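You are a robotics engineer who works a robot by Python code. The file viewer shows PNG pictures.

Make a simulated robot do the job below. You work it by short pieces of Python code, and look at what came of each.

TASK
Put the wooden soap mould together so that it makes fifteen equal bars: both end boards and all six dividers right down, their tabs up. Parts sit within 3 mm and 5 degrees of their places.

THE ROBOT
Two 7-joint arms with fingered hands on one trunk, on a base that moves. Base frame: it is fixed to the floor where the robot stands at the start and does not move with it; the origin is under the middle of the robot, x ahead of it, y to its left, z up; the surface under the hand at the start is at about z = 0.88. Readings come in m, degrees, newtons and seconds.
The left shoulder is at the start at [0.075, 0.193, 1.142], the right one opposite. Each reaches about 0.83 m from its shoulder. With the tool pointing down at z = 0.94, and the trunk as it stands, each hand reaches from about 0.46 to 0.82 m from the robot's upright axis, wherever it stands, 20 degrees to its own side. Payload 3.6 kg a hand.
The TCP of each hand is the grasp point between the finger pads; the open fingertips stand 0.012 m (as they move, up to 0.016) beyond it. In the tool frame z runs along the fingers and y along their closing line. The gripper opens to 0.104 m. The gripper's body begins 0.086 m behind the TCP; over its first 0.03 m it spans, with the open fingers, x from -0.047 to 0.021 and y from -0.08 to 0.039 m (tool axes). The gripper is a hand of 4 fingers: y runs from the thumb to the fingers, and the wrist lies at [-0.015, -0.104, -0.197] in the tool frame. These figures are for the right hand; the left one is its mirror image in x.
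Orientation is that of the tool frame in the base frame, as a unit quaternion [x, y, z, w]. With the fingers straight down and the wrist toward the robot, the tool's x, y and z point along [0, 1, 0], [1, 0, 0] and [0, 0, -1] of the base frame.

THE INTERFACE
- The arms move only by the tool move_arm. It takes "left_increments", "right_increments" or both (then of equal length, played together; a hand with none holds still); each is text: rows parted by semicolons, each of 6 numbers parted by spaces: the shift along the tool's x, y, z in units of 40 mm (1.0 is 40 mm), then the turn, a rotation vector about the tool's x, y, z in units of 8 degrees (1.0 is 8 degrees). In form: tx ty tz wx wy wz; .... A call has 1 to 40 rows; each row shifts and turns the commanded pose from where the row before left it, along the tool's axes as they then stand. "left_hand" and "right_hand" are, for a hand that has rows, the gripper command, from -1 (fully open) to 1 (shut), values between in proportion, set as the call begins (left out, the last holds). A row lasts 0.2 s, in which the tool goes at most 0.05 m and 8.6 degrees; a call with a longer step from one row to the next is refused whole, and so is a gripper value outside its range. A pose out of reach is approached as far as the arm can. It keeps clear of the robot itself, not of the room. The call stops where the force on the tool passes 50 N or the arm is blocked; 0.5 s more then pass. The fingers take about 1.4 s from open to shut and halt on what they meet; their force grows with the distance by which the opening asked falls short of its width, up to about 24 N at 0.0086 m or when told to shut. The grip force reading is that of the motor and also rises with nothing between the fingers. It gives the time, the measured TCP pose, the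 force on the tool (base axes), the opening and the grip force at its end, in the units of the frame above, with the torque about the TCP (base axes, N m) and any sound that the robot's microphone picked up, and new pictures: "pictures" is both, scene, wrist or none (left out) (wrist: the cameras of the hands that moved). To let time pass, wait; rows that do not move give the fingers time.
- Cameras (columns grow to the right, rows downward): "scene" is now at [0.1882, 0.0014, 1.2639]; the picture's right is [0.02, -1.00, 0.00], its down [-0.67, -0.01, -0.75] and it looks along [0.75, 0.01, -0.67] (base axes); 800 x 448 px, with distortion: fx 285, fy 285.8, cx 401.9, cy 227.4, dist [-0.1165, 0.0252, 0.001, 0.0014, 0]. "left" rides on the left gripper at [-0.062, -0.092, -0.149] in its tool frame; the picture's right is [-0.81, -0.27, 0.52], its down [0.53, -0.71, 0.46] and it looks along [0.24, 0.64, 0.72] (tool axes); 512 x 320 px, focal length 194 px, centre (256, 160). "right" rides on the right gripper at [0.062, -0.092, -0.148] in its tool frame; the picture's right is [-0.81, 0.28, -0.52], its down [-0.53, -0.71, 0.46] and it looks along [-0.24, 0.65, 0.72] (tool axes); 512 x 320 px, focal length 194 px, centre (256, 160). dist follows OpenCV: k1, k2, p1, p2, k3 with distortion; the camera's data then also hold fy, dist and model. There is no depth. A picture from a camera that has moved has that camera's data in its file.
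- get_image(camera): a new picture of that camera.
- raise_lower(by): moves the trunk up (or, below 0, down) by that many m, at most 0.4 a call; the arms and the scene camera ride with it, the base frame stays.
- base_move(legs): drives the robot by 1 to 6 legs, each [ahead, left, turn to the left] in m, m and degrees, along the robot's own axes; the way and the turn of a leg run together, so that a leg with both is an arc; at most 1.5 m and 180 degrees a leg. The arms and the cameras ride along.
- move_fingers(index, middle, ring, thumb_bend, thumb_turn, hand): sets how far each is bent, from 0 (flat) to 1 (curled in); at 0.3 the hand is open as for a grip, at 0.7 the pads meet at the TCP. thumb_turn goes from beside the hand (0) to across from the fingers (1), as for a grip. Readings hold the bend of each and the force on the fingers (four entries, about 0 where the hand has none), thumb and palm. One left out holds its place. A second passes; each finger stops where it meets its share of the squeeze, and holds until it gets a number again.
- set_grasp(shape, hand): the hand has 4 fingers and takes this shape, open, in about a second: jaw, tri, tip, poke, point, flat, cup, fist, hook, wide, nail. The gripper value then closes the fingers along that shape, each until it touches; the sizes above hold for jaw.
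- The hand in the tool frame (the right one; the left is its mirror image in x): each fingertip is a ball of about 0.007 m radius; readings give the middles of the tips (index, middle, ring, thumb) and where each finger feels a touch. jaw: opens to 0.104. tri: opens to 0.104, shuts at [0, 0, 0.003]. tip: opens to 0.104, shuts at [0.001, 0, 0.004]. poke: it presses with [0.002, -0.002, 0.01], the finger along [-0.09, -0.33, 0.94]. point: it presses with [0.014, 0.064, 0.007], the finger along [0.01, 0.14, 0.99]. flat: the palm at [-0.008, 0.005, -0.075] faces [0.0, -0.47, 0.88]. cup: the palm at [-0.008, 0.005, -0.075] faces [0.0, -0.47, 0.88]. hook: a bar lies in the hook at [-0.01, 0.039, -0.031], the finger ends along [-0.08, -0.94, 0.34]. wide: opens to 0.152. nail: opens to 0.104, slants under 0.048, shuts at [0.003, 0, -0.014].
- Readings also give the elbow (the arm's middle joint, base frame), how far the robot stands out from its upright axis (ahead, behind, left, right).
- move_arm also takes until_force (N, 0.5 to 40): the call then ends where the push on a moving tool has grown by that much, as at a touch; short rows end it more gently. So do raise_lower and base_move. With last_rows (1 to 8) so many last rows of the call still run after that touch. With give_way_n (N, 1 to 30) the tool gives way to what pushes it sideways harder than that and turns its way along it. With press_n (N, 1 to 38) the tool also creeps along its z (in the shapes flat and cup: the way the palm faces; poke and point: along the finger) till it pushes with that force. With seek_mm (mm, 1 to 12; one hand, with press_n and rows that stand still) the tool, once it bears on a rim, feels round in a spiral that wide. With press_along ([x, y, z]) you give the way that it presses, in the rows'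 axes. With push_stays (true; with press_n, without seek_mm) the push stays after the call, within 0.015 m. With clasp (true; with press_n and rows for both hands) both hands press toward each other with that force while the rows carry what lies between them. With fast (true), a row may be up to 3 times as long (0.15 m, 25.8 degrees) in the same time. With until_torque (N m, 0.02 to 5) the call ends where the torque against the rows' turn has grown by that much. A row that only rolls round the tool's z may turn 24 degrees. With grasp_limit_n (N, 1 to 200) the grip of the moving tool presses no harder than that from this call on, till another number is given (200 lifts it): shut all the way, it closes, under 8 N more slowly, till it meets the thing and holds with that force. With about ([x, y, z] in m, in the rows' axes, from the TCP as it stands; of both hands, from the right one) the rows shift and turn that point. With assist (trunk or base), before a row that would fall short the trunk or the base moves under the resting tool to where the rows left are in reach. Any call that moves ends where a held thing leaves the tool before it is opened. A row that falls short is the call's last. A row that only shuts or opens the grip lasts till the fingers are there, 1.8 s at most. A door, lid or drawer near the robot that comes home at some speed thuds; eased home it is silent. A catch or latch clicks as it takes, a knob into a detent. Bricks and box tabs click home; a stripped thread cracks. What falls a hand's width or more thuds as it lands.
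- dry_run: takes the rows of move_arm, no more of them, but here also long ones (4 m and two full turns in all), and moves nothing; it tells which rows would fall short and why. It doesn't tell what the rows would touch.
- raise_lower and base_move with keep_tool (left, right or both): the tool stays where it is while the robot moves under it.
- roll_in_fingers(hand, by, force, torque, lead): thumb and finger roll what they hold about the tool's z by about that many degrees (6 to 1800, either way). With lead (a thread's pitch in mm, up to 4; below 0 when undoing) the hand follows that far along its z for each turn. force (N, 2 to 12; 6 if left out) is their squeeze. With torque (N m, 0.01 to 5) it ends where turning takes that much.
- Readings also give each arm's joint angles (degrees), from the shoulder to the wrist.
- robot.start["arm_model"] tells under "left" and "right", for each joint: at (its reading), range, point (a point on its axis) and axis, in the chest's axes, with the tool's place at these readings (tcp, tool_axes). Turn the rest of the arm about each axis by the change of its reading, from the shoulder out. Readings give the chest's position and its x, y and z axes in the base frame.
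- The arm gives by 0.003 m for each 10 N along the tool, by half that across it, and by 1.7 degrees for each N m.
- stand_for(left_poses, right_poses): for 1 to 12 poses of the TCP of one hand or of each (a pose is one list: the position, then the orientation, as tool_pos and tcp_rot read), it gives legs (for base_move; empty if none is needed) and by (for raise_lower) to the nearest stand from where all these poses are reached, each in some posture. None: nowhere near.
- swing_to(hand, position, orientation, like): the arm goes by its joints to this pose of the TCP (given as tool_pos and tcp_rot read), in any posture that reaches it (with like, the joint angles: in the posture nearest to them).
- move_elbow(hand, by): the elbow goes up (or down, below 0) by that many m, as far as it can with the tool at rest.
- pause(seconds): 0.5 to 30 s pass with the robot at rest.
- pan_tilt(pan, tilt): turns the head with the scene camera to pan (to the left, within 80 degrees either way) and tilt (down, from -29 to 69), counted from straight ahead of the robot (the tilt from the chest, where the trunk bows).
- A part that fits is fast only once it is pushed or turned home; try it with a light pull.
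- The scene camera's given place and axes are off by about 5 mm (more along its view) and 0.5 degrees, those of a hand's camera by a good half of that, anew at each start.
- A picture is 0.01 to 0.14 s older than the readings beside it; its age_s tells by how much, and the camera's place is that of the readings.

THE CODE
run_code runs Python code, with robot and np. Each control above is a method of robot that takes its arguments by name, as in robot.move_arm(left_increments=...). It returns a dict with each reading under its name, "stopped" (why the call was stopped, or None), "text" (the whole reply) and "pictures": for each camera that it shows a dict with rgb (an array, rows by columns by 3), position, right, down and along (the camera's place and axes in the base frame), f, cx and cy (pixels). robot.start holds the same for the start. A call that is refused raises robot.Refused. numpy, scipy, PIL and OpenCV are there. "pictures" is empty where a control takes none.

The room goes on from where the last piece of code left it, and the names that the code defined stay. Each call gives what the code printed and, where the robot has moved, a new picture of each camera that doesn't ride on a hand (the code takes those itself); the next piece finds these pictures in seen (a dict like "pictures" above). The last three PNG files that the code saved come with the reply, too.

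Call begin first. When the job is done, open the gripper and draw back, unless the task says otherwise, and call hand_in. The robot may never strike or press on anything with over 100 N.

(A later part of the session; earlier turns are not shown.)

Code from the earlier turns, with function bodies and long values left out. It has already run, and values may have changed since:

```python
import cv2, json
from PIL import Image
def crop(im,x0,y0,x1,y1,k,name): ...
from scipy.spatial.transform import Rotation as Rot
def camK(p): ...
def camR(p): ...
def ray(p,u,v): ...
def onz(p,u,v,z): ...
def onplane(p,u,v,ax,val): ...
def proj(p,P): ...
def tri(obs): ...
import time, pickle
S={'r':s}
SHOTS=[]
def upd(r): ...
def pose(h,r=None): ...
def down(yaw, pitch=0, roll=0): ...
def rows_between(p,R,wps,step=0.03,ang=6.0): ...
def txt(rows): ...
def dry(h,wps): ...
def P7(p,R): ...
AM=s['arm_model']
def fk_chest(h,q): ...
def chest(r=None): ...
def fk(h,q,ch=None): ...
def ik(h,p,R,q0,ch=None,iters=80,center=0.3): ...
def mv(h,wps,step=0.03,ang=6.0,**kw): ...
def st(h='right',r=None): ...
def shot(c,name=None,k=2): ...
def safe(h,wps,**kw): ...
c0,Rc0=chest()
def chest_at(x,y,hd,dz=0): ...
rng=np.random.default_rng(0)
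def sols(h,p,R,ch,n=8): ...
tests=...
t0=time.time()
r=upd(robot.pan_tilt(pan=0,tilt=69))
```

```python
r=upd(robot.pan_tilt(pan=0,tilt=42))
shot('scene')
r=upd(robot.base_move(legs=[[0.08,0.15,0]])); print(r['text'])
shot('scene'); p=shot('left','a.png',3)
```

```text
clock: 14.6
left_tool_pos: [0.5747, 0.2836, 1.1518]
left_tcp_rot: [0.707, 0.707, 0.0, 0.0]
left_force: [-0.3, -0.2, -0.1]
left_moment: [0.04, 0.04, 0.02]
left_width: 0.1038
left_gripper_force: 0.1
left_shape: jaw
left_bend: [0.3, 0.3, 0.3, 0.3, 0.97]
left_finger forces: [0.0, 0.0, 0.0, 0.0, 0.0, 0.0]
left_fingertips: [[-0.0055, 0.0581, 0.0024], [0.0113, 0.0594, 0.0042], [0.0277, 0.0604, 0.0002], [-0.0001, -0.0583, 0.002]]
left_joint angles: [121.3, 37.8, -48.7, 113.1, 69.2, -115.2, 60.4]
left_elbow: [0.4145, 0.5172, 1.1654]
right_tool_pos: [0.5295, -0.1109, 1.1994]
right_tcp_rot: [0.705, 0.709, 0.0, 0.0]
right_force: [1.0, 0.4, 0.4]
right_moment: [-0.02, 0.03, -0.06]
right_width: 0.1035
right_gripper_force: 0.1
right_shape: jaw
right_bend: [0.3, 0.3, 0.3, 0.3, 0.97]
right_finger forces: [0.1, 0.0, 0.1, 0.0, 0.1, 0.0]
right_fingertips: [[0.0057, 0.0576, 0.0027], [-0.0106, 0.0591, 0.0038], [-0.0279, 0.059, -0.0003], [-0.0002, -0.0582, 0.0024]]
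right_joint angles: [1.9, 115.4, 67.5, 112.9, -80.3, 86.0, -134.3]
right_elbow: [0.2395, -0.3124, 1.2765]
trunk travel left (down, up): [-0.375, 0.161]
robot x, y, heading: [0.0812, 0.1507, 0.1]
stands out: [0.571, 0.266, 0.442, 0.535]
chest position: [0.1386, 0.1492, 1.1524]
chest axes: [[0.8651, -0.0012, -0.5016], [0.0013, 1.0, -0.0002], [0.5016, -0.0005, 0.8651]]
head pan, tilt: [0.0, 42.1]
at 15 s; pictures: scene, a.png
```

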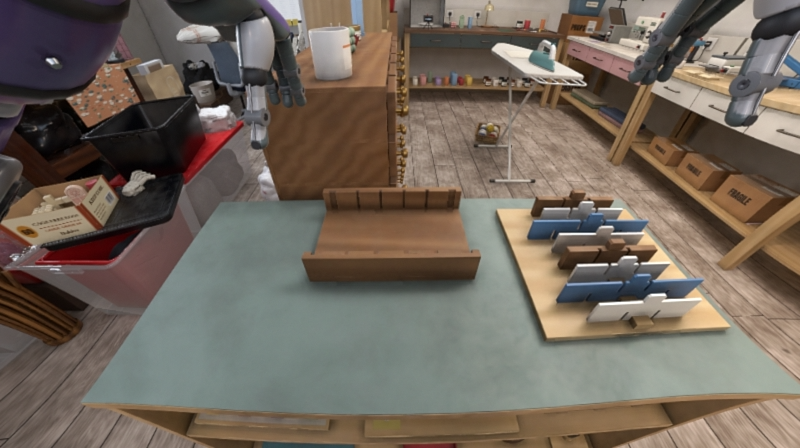

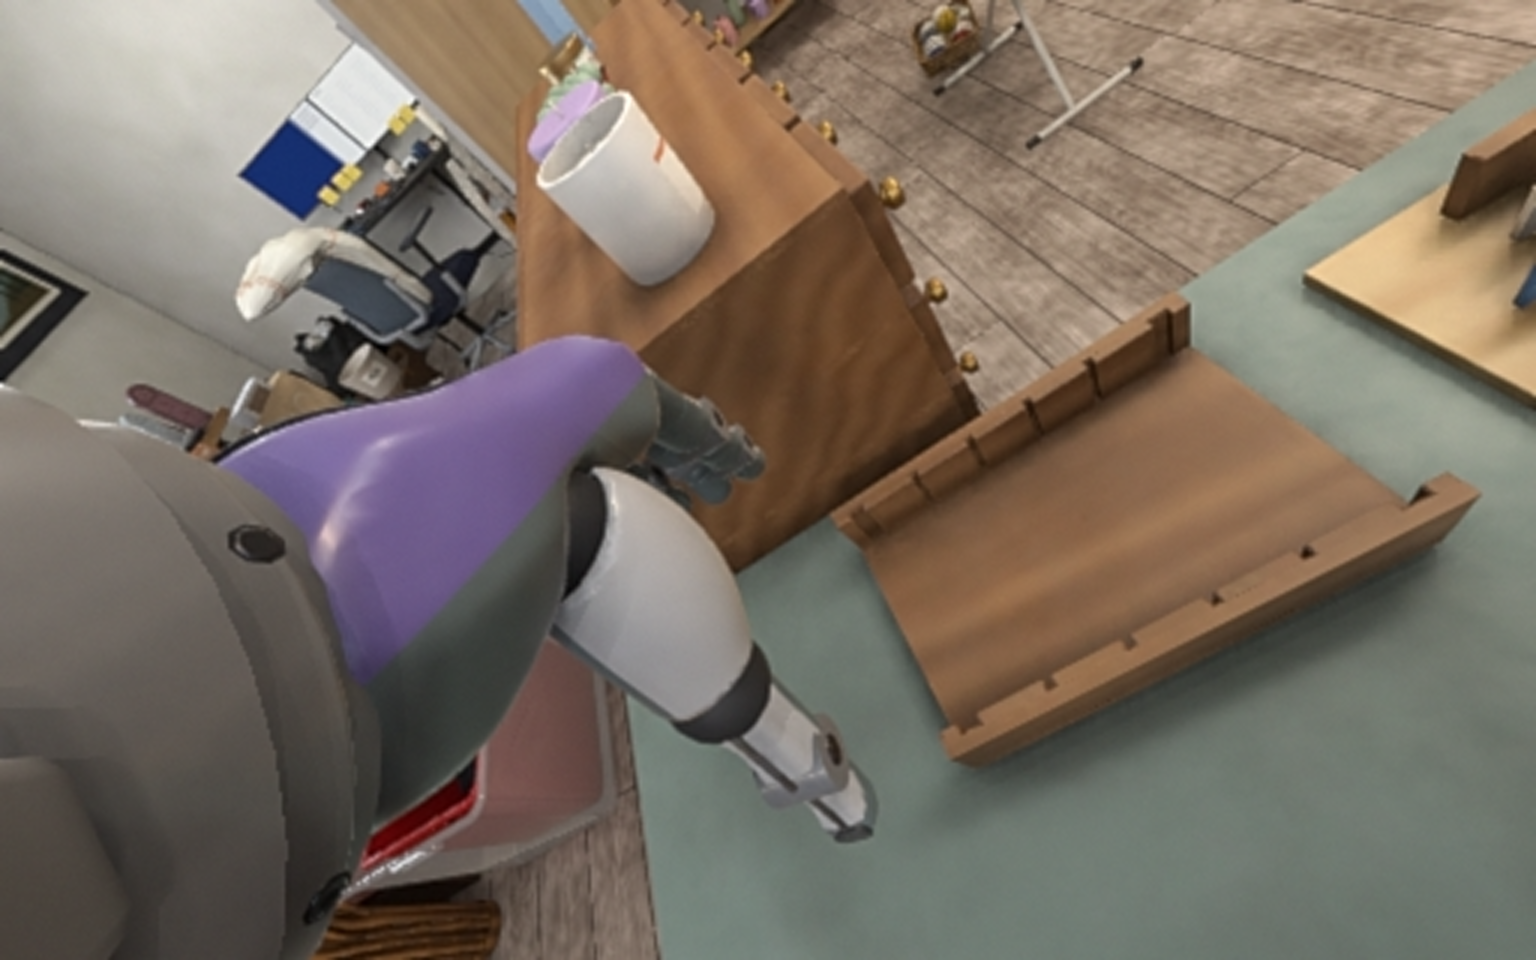

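```python
for i,(P,R) in enumerate([([0.64,0.28,1.03],down(-10)),([0.68,0.24,1.02],down(-45)),([0.67,0.17,1.02],down(-90))]):
    if safe('left',[(P,R)]): st('left'); print(shot('left','abc'[i]+'.png',3)['id'])
```

```text
left t 16.0 p [0.6414 0.2794 1.0283] ypr [-9.9   0.07  0.09] F [0.5, 0.4, 0.8] M [-0.02, 0.01, -0.02] w 0.1038 q [111.9, 43.5, -62.0, 108.9, 62.0, -89.5, 48.4]
6
left t 17.6 p [0.6788 0.2389 1.022 ] ypr [-45.44  -0.02  -0.36] F [0.0, 0.8, -0.1] M [0.01, 0.01, -0.02] w 0.1038 q [110.0, 36.0, -58.8, 89.2, 78.5, -77.4, 3.2]
7
left t 19.8 p [0.6692 0.17   1.0196] ypr [-89.66   0.     0.23] F [-0.3, -0.6, -0.4] M [0.01, -0.02, 0.03] w 0.1038 q [113.1, 19.3, -57.5, 64.6, 97.0, -88.3, -45.3]
8
at 20 s; pictures: scene, a.png, b.png, c.png
```

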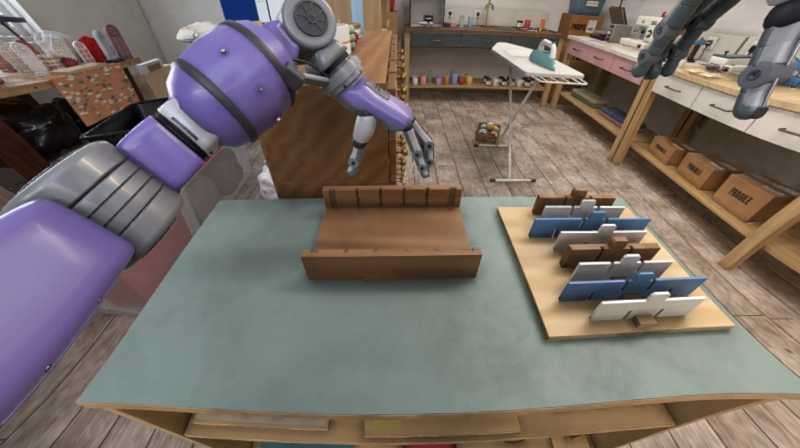

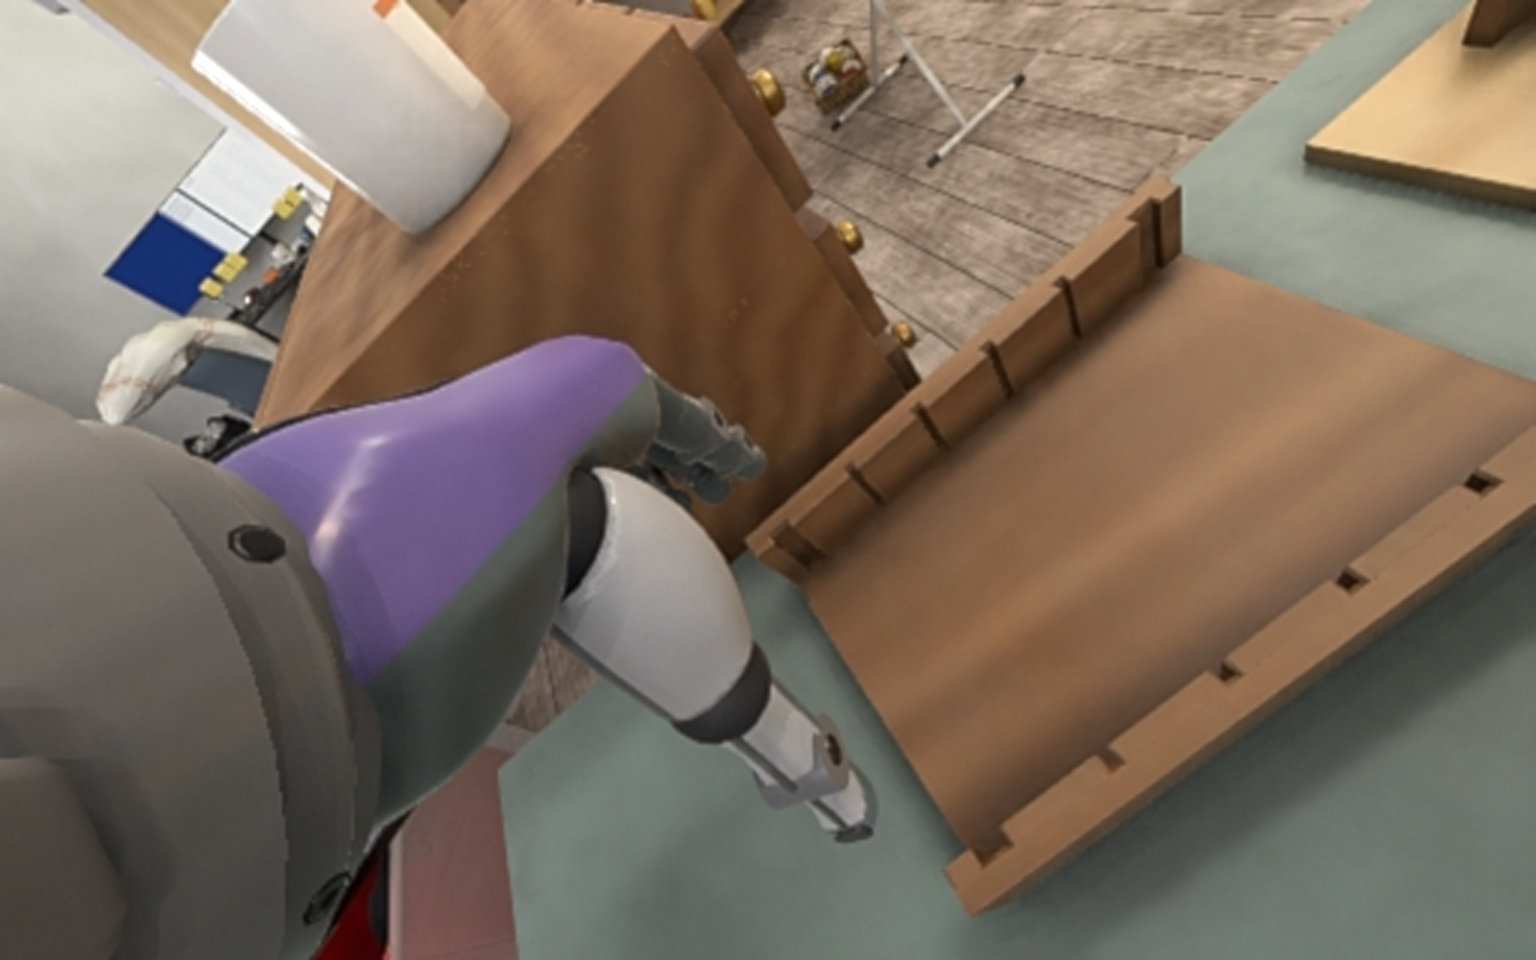

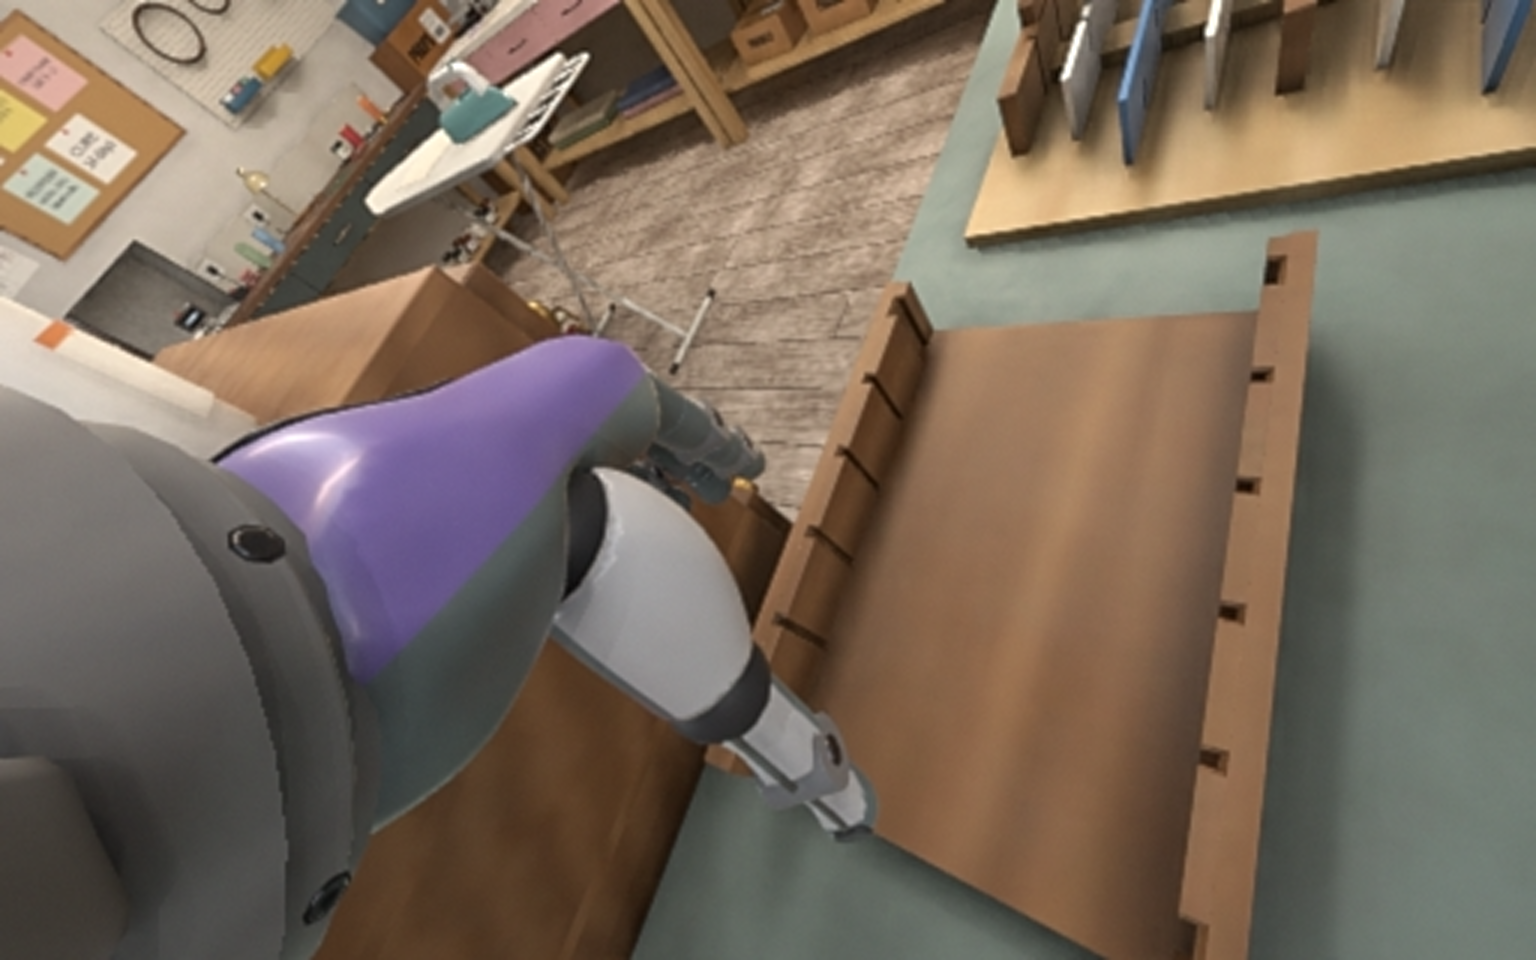

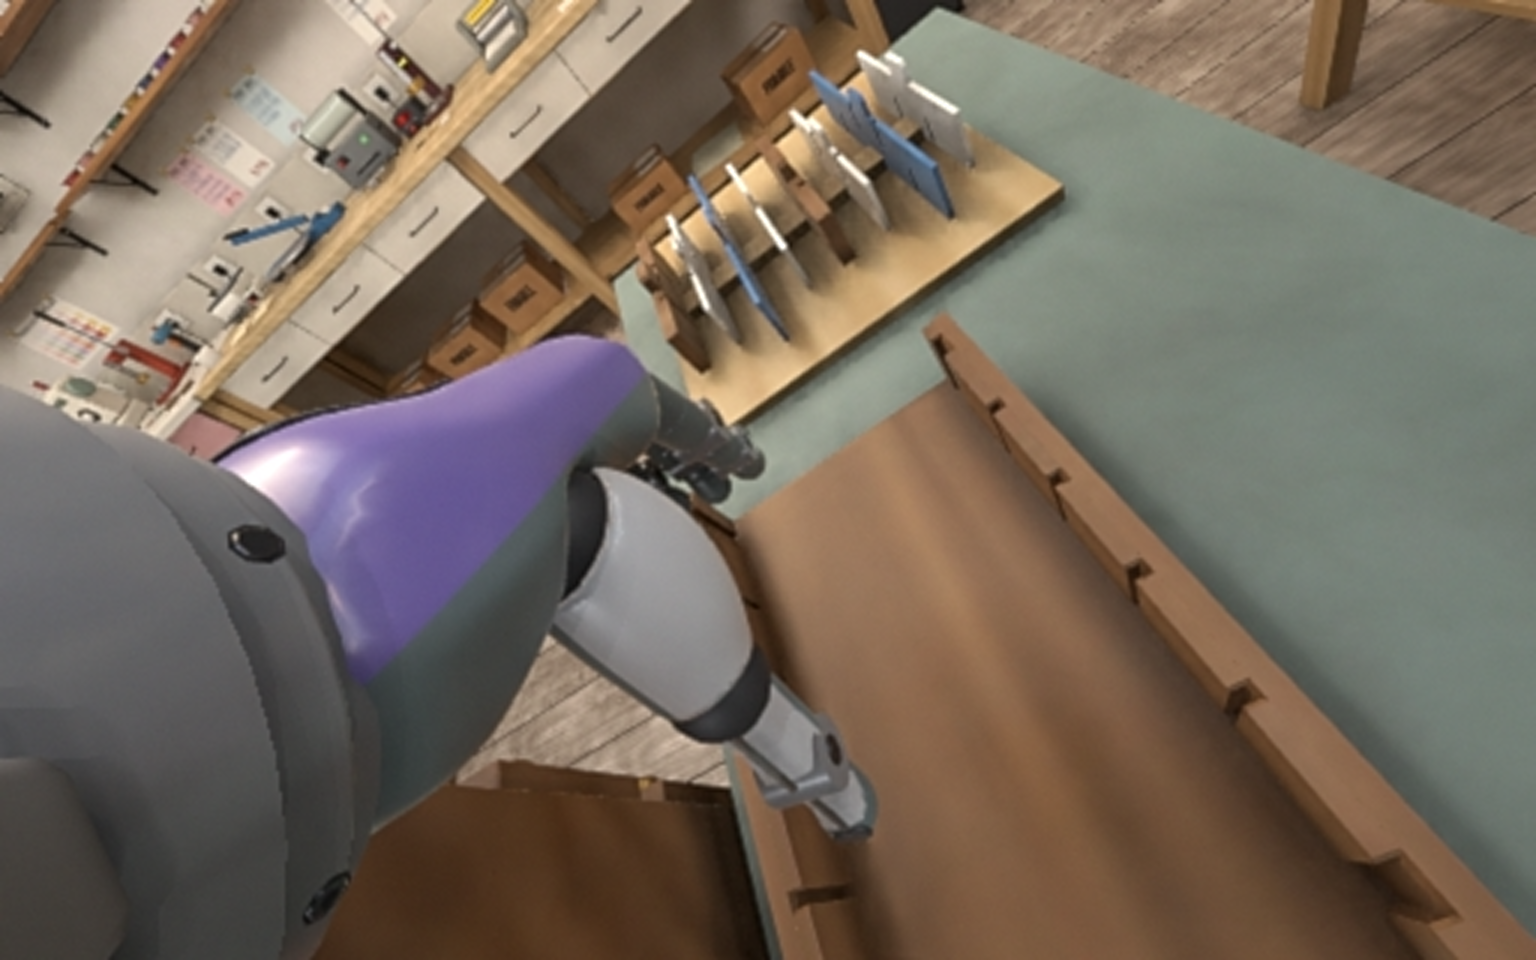

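```python
for i,(P,R) in enumerate([([0.72,0.12,1.0],down(-70)),([0.70,0.2,0.985],down(-25))]):
    if safe('left',[(P,R)]): st('left'); print(shot('left','abc'[i]+'.png',3)['id'])
safe('left',[([0.6,0.4,1.1],down(-20)),([0.48,0.56,1.12],down(0))]); st('left')
for P,yw in [([0.6,-0.1,1.12],0),([0.6,-0.05,1.1],30)]:
  for q,m in sols('right',P,down(yw),chest(),20): print(P,yw,np.round(q),round(m))
st()
```

```text
left t 21.1 p [0.7207 0.1221 0.999 ] ypr [-69.85   0.23  -0.04] F [-0.4, -0.4, -0.1] M [-0.01, -0.04, 0.0] w 0.1038 q [113.1, 10.9, -60.8, 54.6, 86.4, -76.2, -30.6]
9
left t 23.1 p [0.7008 0.1986 0.9855] ypr [-24.91  -0.22  -0.13] F [0.2, 1.0, 0.6] M [0.0, -0.01, -0.02] w 0.1038 q [108.5, 29.5, -65.9, 90.2, 60.1, -76.0, 31.4]
10
left t 26.9 p [0.4813 0.5608 1.121 ] ypr [-0.16  0.   -0.16] F [-0.2, -0.5, 0.2] M [-0.02, 0.0, -0.01] w 0.1038 q [110.6, 96.5, -45.7, 116.2, 93.4, -86.0, 21.4]
[0.6, -0.1, 1.12] 0 [131.  61. -69. 111.  78. -92.  47.] 23
[0.6, -0.1, 1.12] 0 [  2. 124.  46. 111.  95. -63.  48.] 23
[0.6, -0.1, 1.12] 0 [   2.  125.   45.  111.  -84.   63. -132.] 22
[0.6, -0.1, 1.12] 0 [ 123.   60.  -60.  111. -105.   96. -134.] 19
[0.6, -0.05, 1.1] 30 [121.  58. -61. 108.  87. -83.  20.] 32
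[0.6, -0.05, 1.1] 30 [-15. 121.  63. 108. 104. -59.  17.] 26
[0.6, -0.05, 1.1] 30 [ 126.   60.  -67.  108.  -91.   80. -160.] 12
right t 26.9 p [ 0.5295 -0.1111  1.1993] ypr [ 0.32 -0.08  0.08] F [-0.3, -0.2, -0.2] M [-0.01, 0.0, 0.01] w 0.1035 q [2.4, 115.4, 66.9, 112.9, -80.1, 85.7, -134.3]
at 27 s; pictures: scene, a.png, b.png
```

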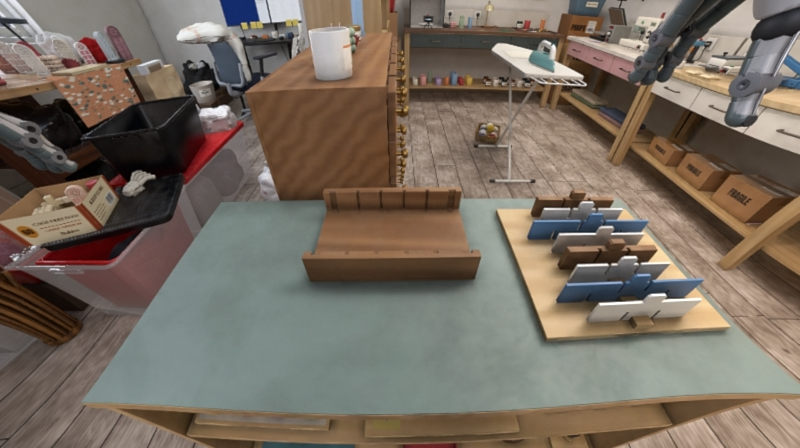

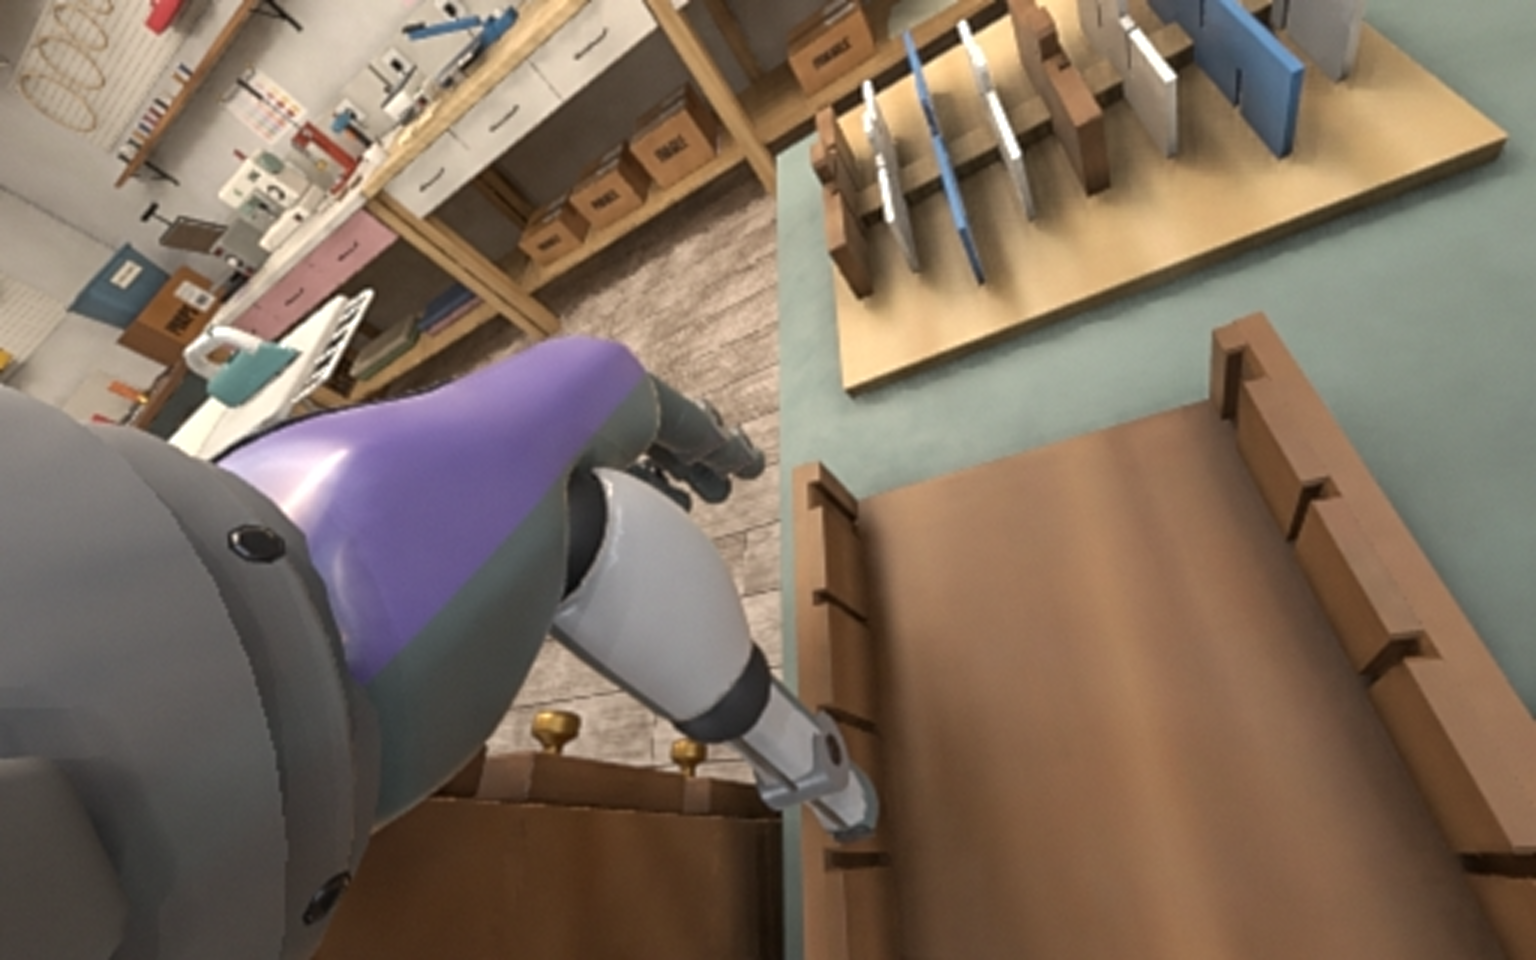

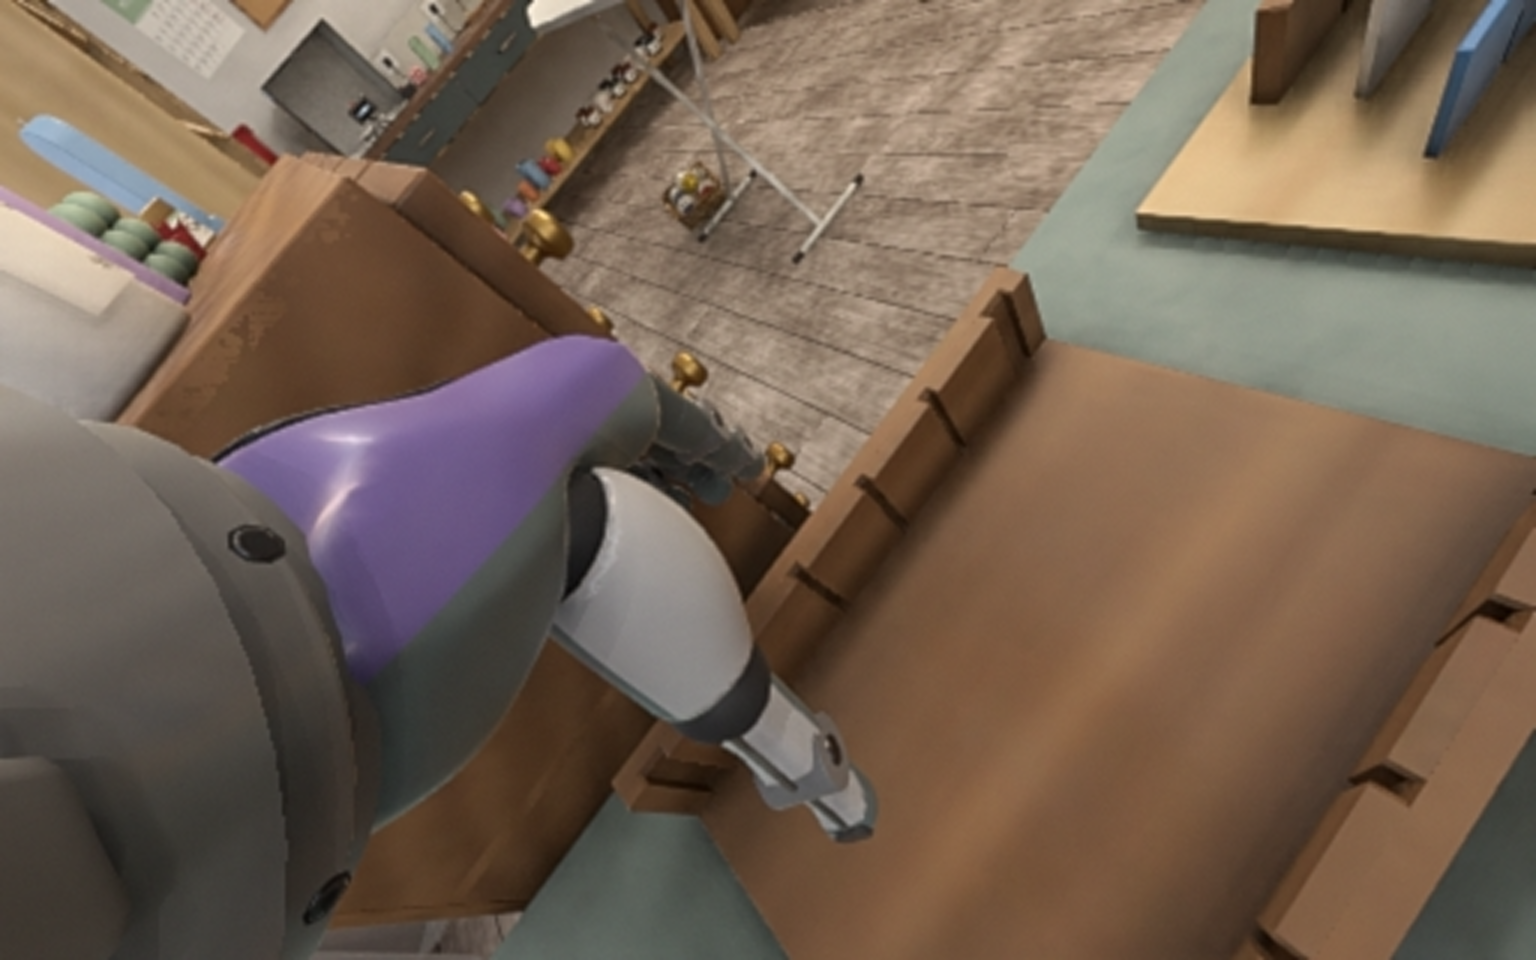

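```python
try:
    r=upd(robot.swing_to(hand='right',position=[0.58,-0.12,1.15],orientation=list(down(20).as_quat()),like=[121,65,-61,108,87,-88,25])); print(r['stopped']); st()
except robot.Refused as e: print(e)
```

```text
None
right t 32.3 p [ 0.5807 -0.1202  1.1502] ypr [19.95 -0.23  0.12] F [0.2, 0.8, 0.7] M [0.02, 0.0, -0.01] w 0.1036 q [121.9, 63.9, -52.6, 105.5, 87.9, -92.8, 20.7]
at 32 s; pictures: scene
```

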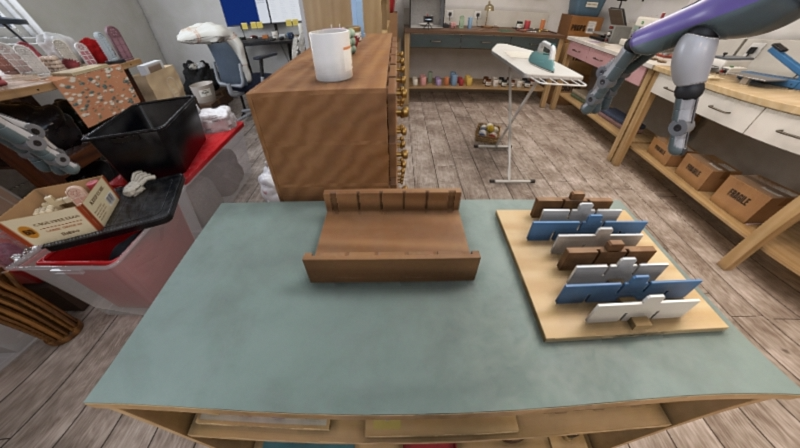

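```python
for i,(P,R) in enumerate([([0.64,0.06,1.03],down(10)),([0.68,0.10,1.01],down(50)),([0.67,0.08,1.0],down(90)),([0.67,0.2,1.0],down(90)),([0.66,0.13,1.0],down(0)),([0.66,0.08,1.0],down(-45)),([0.65,0.06,1.0],down(-90))]):
    if safe('right',[(P,R)]): st(); print(shot('right')['id'])
def sheet(ids,name,k=1.5,cols=2):
    ims=[cv2.resize(SHOTS[i]['rgb'],None,fx=k,fy=k,interpolation=cv2.INTER_CUBIC) for i in ids]
    for im,i in zip(ims,ids): cv2.putText(im,str(i),(5,25),0,0.9,(255,255,0),2)
    while len(ims)%cols: ims.append(ims[0]*0)
    Image.fromarray(np.vstack([np.hstack(ims[i:i+cols]) for i in range(0,len(ims),cols)])).save(name)
sheet(list(range(11,len(SHOTS))),'a.png')
```

```text
right t 34.3 p [0.64   0.0597 1.0283] ypr [10.39  0.29 -0.35] F [0.5, -0.2, 0.0] M [0.0, -0.02, 0.01] w 0.1036 q [115.5, 38.6, -68.6, 108.0, 61.5, -88.0, 53.8]
11
right t 36.1 p [0.6797 0.101  1.0122] ypr [49.5  0.1  0.4] F [0.0, -0.2, -0.2] M [0.01, 0.03, 0.02] w 0.1036 q [112.5, 32.2, -66.8, 86.5, 81.2, -71.4, 2.2]
12
right t 38.0 p [0.6681 0.0781 0.9995] ypr [90.    0.    0.11] F [-0.2, -0.3, -1.1] M [0.03, 0.04, -0.01] w 0.1036 q [110.5, 26.6, -60.7, 66.8, 101.3, -86.4, -51.0]
13
right t 39.4 p [0.6702 0.2004 0.9993] ypr [89.88 -0.23 -0.57] F [0.6, 0.2, 0.2] M [0.0, 0.01, 0.03] w 0.1036 q [114.0, 10.6, -64.7, 58.7, 97.2, -80.8, -44.3]
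14
right t 42.9 p [0.66   0.1314 0.9998] ypr [0.16 0.   0.49] F [0.0, -0.3, 0.5] M [-0.01, -0.01, 0.01] w 0.1036 q [116.2, 24.5, -75.3, 98.8, 53.4, -90.8, 69.0]
15
right t 44.9 p [0.6612 0.0796 0.9999] ypr [-44.72   0.12  -0.3 ] F [1.6, -0.2, -0.4] M [0.0, 0.0, 0.01] w 0.1036 q [126.9, 19.3, -89.8, 90.3, 62.0, -107.5, 109.5]
16
right t 46.8 p [0.6511 0.06   0.9991] ypr [-90.11  -0.23   0.23] F [-0.1, 0.8, -0.4] M [-0.02, 0.0, 0.0] w 0.1036 q [139.0, 7.7, -111.6, 69.8, 93.6, -110.4, 144.4]
17
at 47 s; pictures: scene, a.png
```

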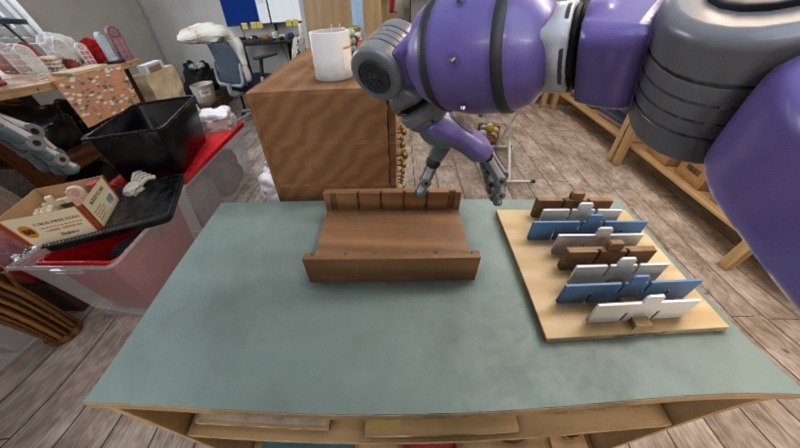

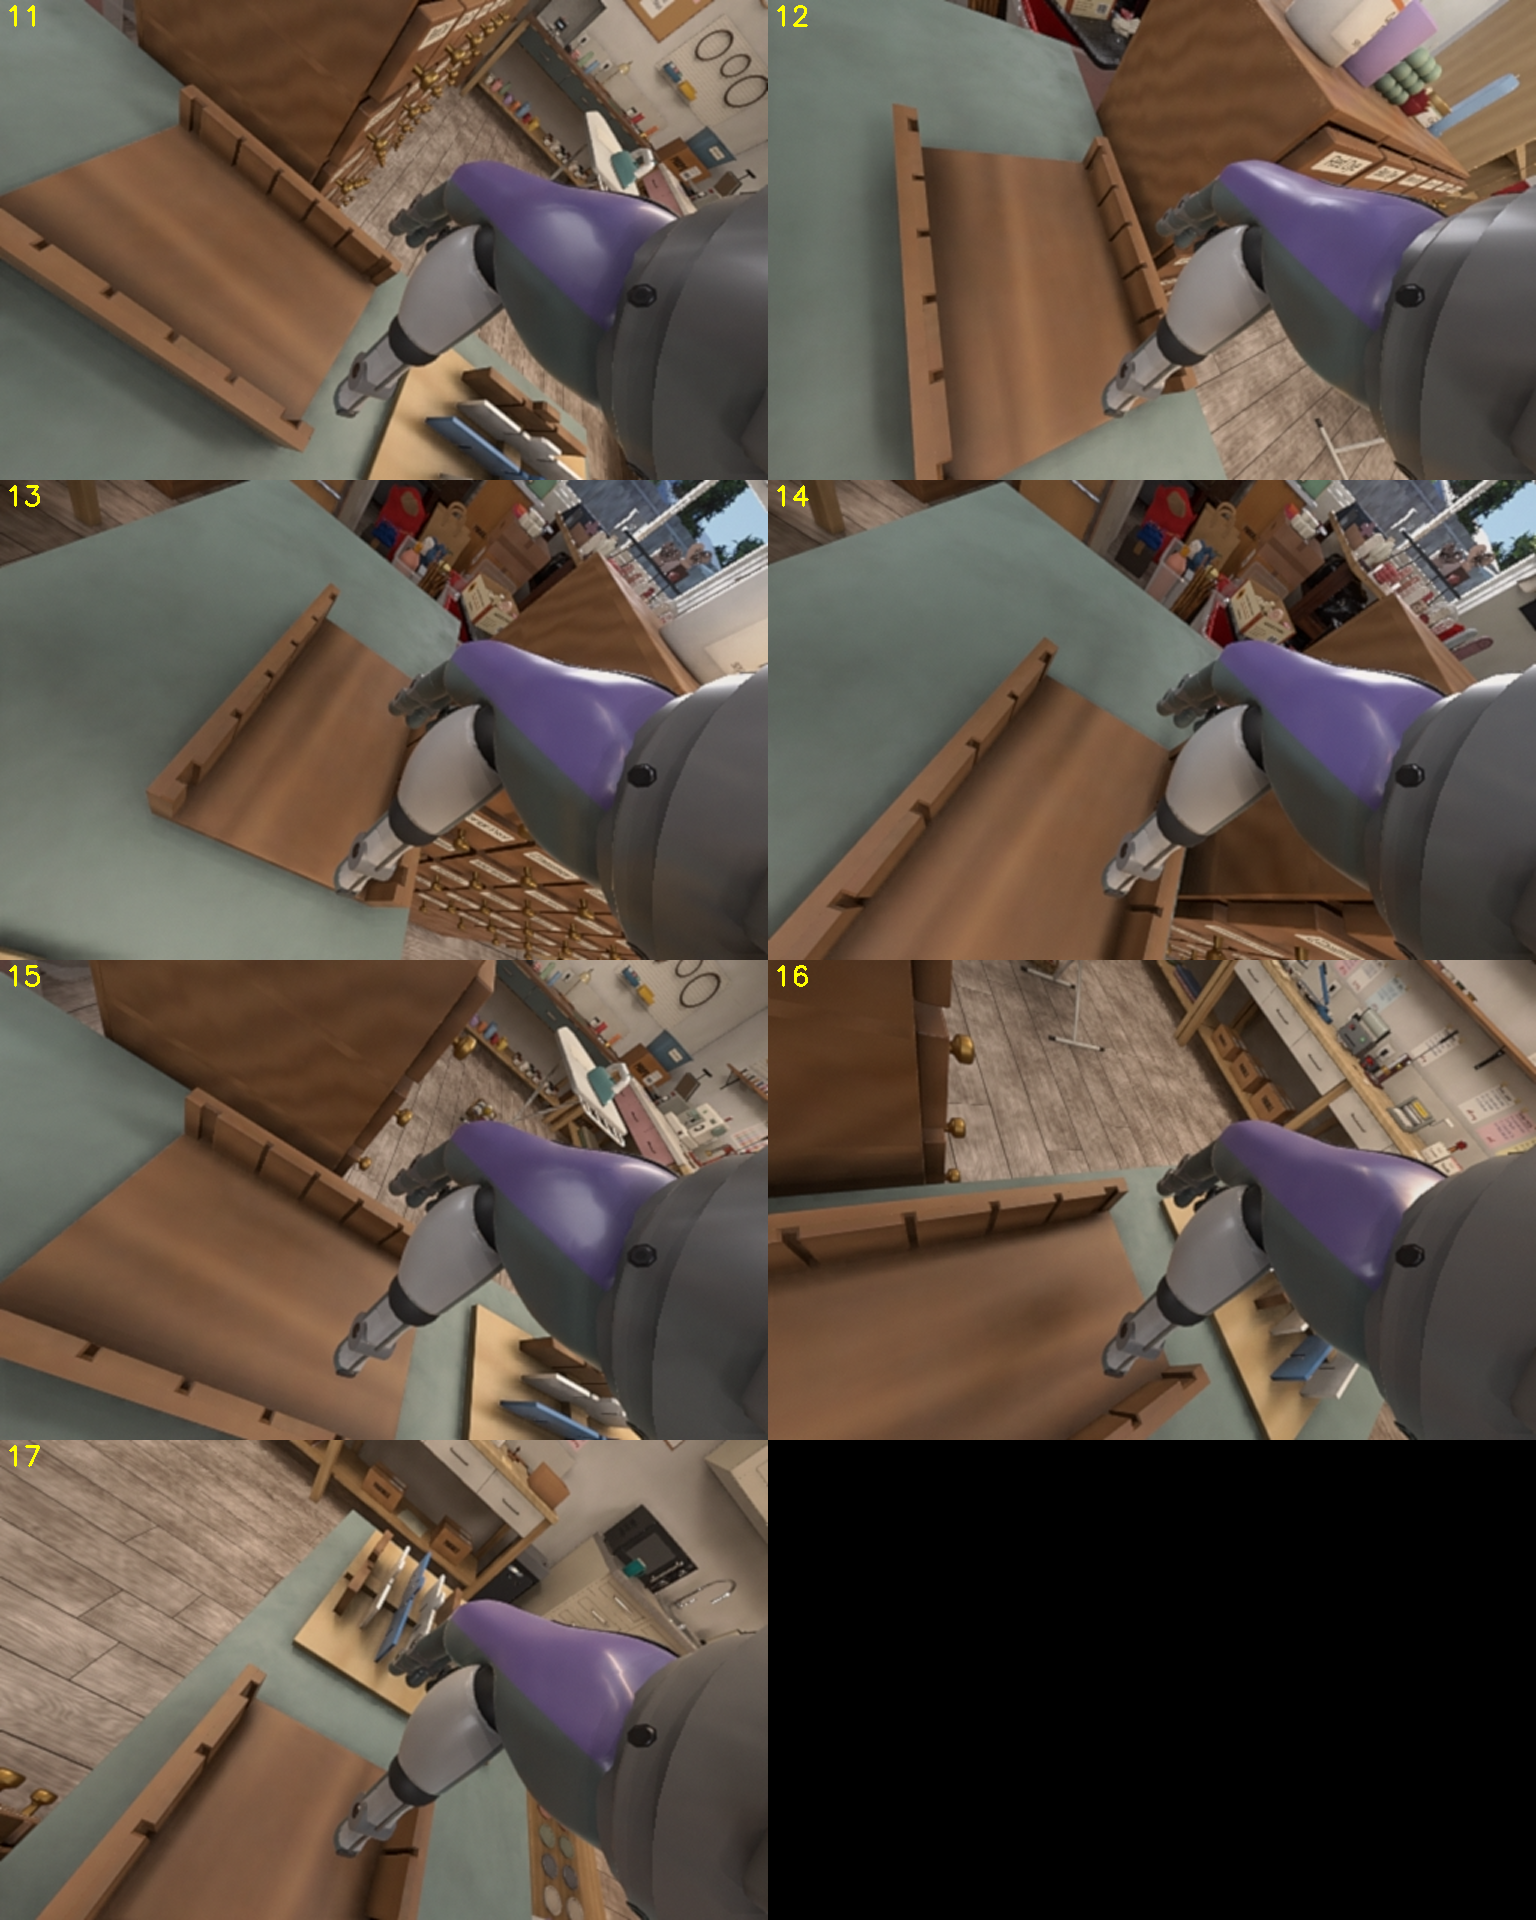

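```python
n0=len(SHOTS)
for i,(P,R) in enumerate([([0.63,-0.15,1.03],down(-60)),([0.55,-0.22,1.02],down(-30)),([0.53,-0.27,1.0],down(10)),([0.60,-0.26,1.01],down(50)),([0.70,-0.25,1.01],down(50)),([0.72,-0.22,1.0],down(85)),([0.69,-0.26,1.0],down(10))]):
    if safe('right',[(P,R)]): st(); print(shot('right')['id'])
sheet(list(range(n0,len(SHOTS))),'a.png')
```

```text
right t 48.8 p [ 0.6276 -0.1508  1.0317] ypr [-60.09   0.    -0.  ] F [-0.2, 0.2, -0.3] M [0.0, -0.01, 0.02] w 0.1036 q [153.6, 48.6, -119.1, 103.2, 75.2, -94.6, 108.4]
18
right t 50.4 p [ 0.5509 -0.2187  1.0191] ypr [-29.84  -0.11  -0.2 ] F [0.3, -0.1, -0.5] M [0.01, 0.0, 0.01] w 0.1036 q [153.4, 81.3, -110.7, 123.5, 65.7, -85.4, 70.9]
19
right t 52.2 p [ 0.5307 -0.2696  1.0005] ypr [ 9.98  0.   -0.  ] F [0.0, -0.4, 0.4] M [0.04, 0.02, 0.01] w 0.1036 q [150.6, 96.2, -107.2, 112.3, 87.7, -66.6, 7.2]
20
right t 54.1 p [ 0.6    -0.2609  1.0104] ypr [49.87  0.32  0.12] F [-0.3, 0.8, -0.4] M [-0.02, -0.03, 0.0] w 0.1036 q [141.7, 74.9, -105.7, 78.7, 122.0, -71.3, -49.7]
21
right t 55.3 p [ 0.6998 -0.2496  1.0099] ypr [49.87  0.15 -0.07] F [0.2, 0.3, 0.4] M [-0.03, -0.03, -0.02] w 0.1036 q [131.9, 52.4, -101.5, 45.4, 128.3, -74.5, -60.7]
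22
NOT moved: right hand would fall short: row 3, 4, 5 (row 3: the arm is stretched; short by 0.006 m and 6.0 degrees; no clear posture reaches the last pose from here; it does with the base 0.1 m ahead and 0.0 to the left; it does with the tool turned by [-3.0, -30.0, 0.0] degrees about the base axes; with assist the robot looks for a place from which the rows are in reach)
right t 57.1 p [ 0.6884 -0.2605  0.9988] ypr [9.98 0.01 0.16] F [-0.3, 0.4, 0.3] M [0.03, 0.0, -0.01] w 0.1036 q [143.4, 65.3, -114.5, 77.4, 100.1, -52.2, 0.1]
23
at 57 s; pictures: scene, a.png
```

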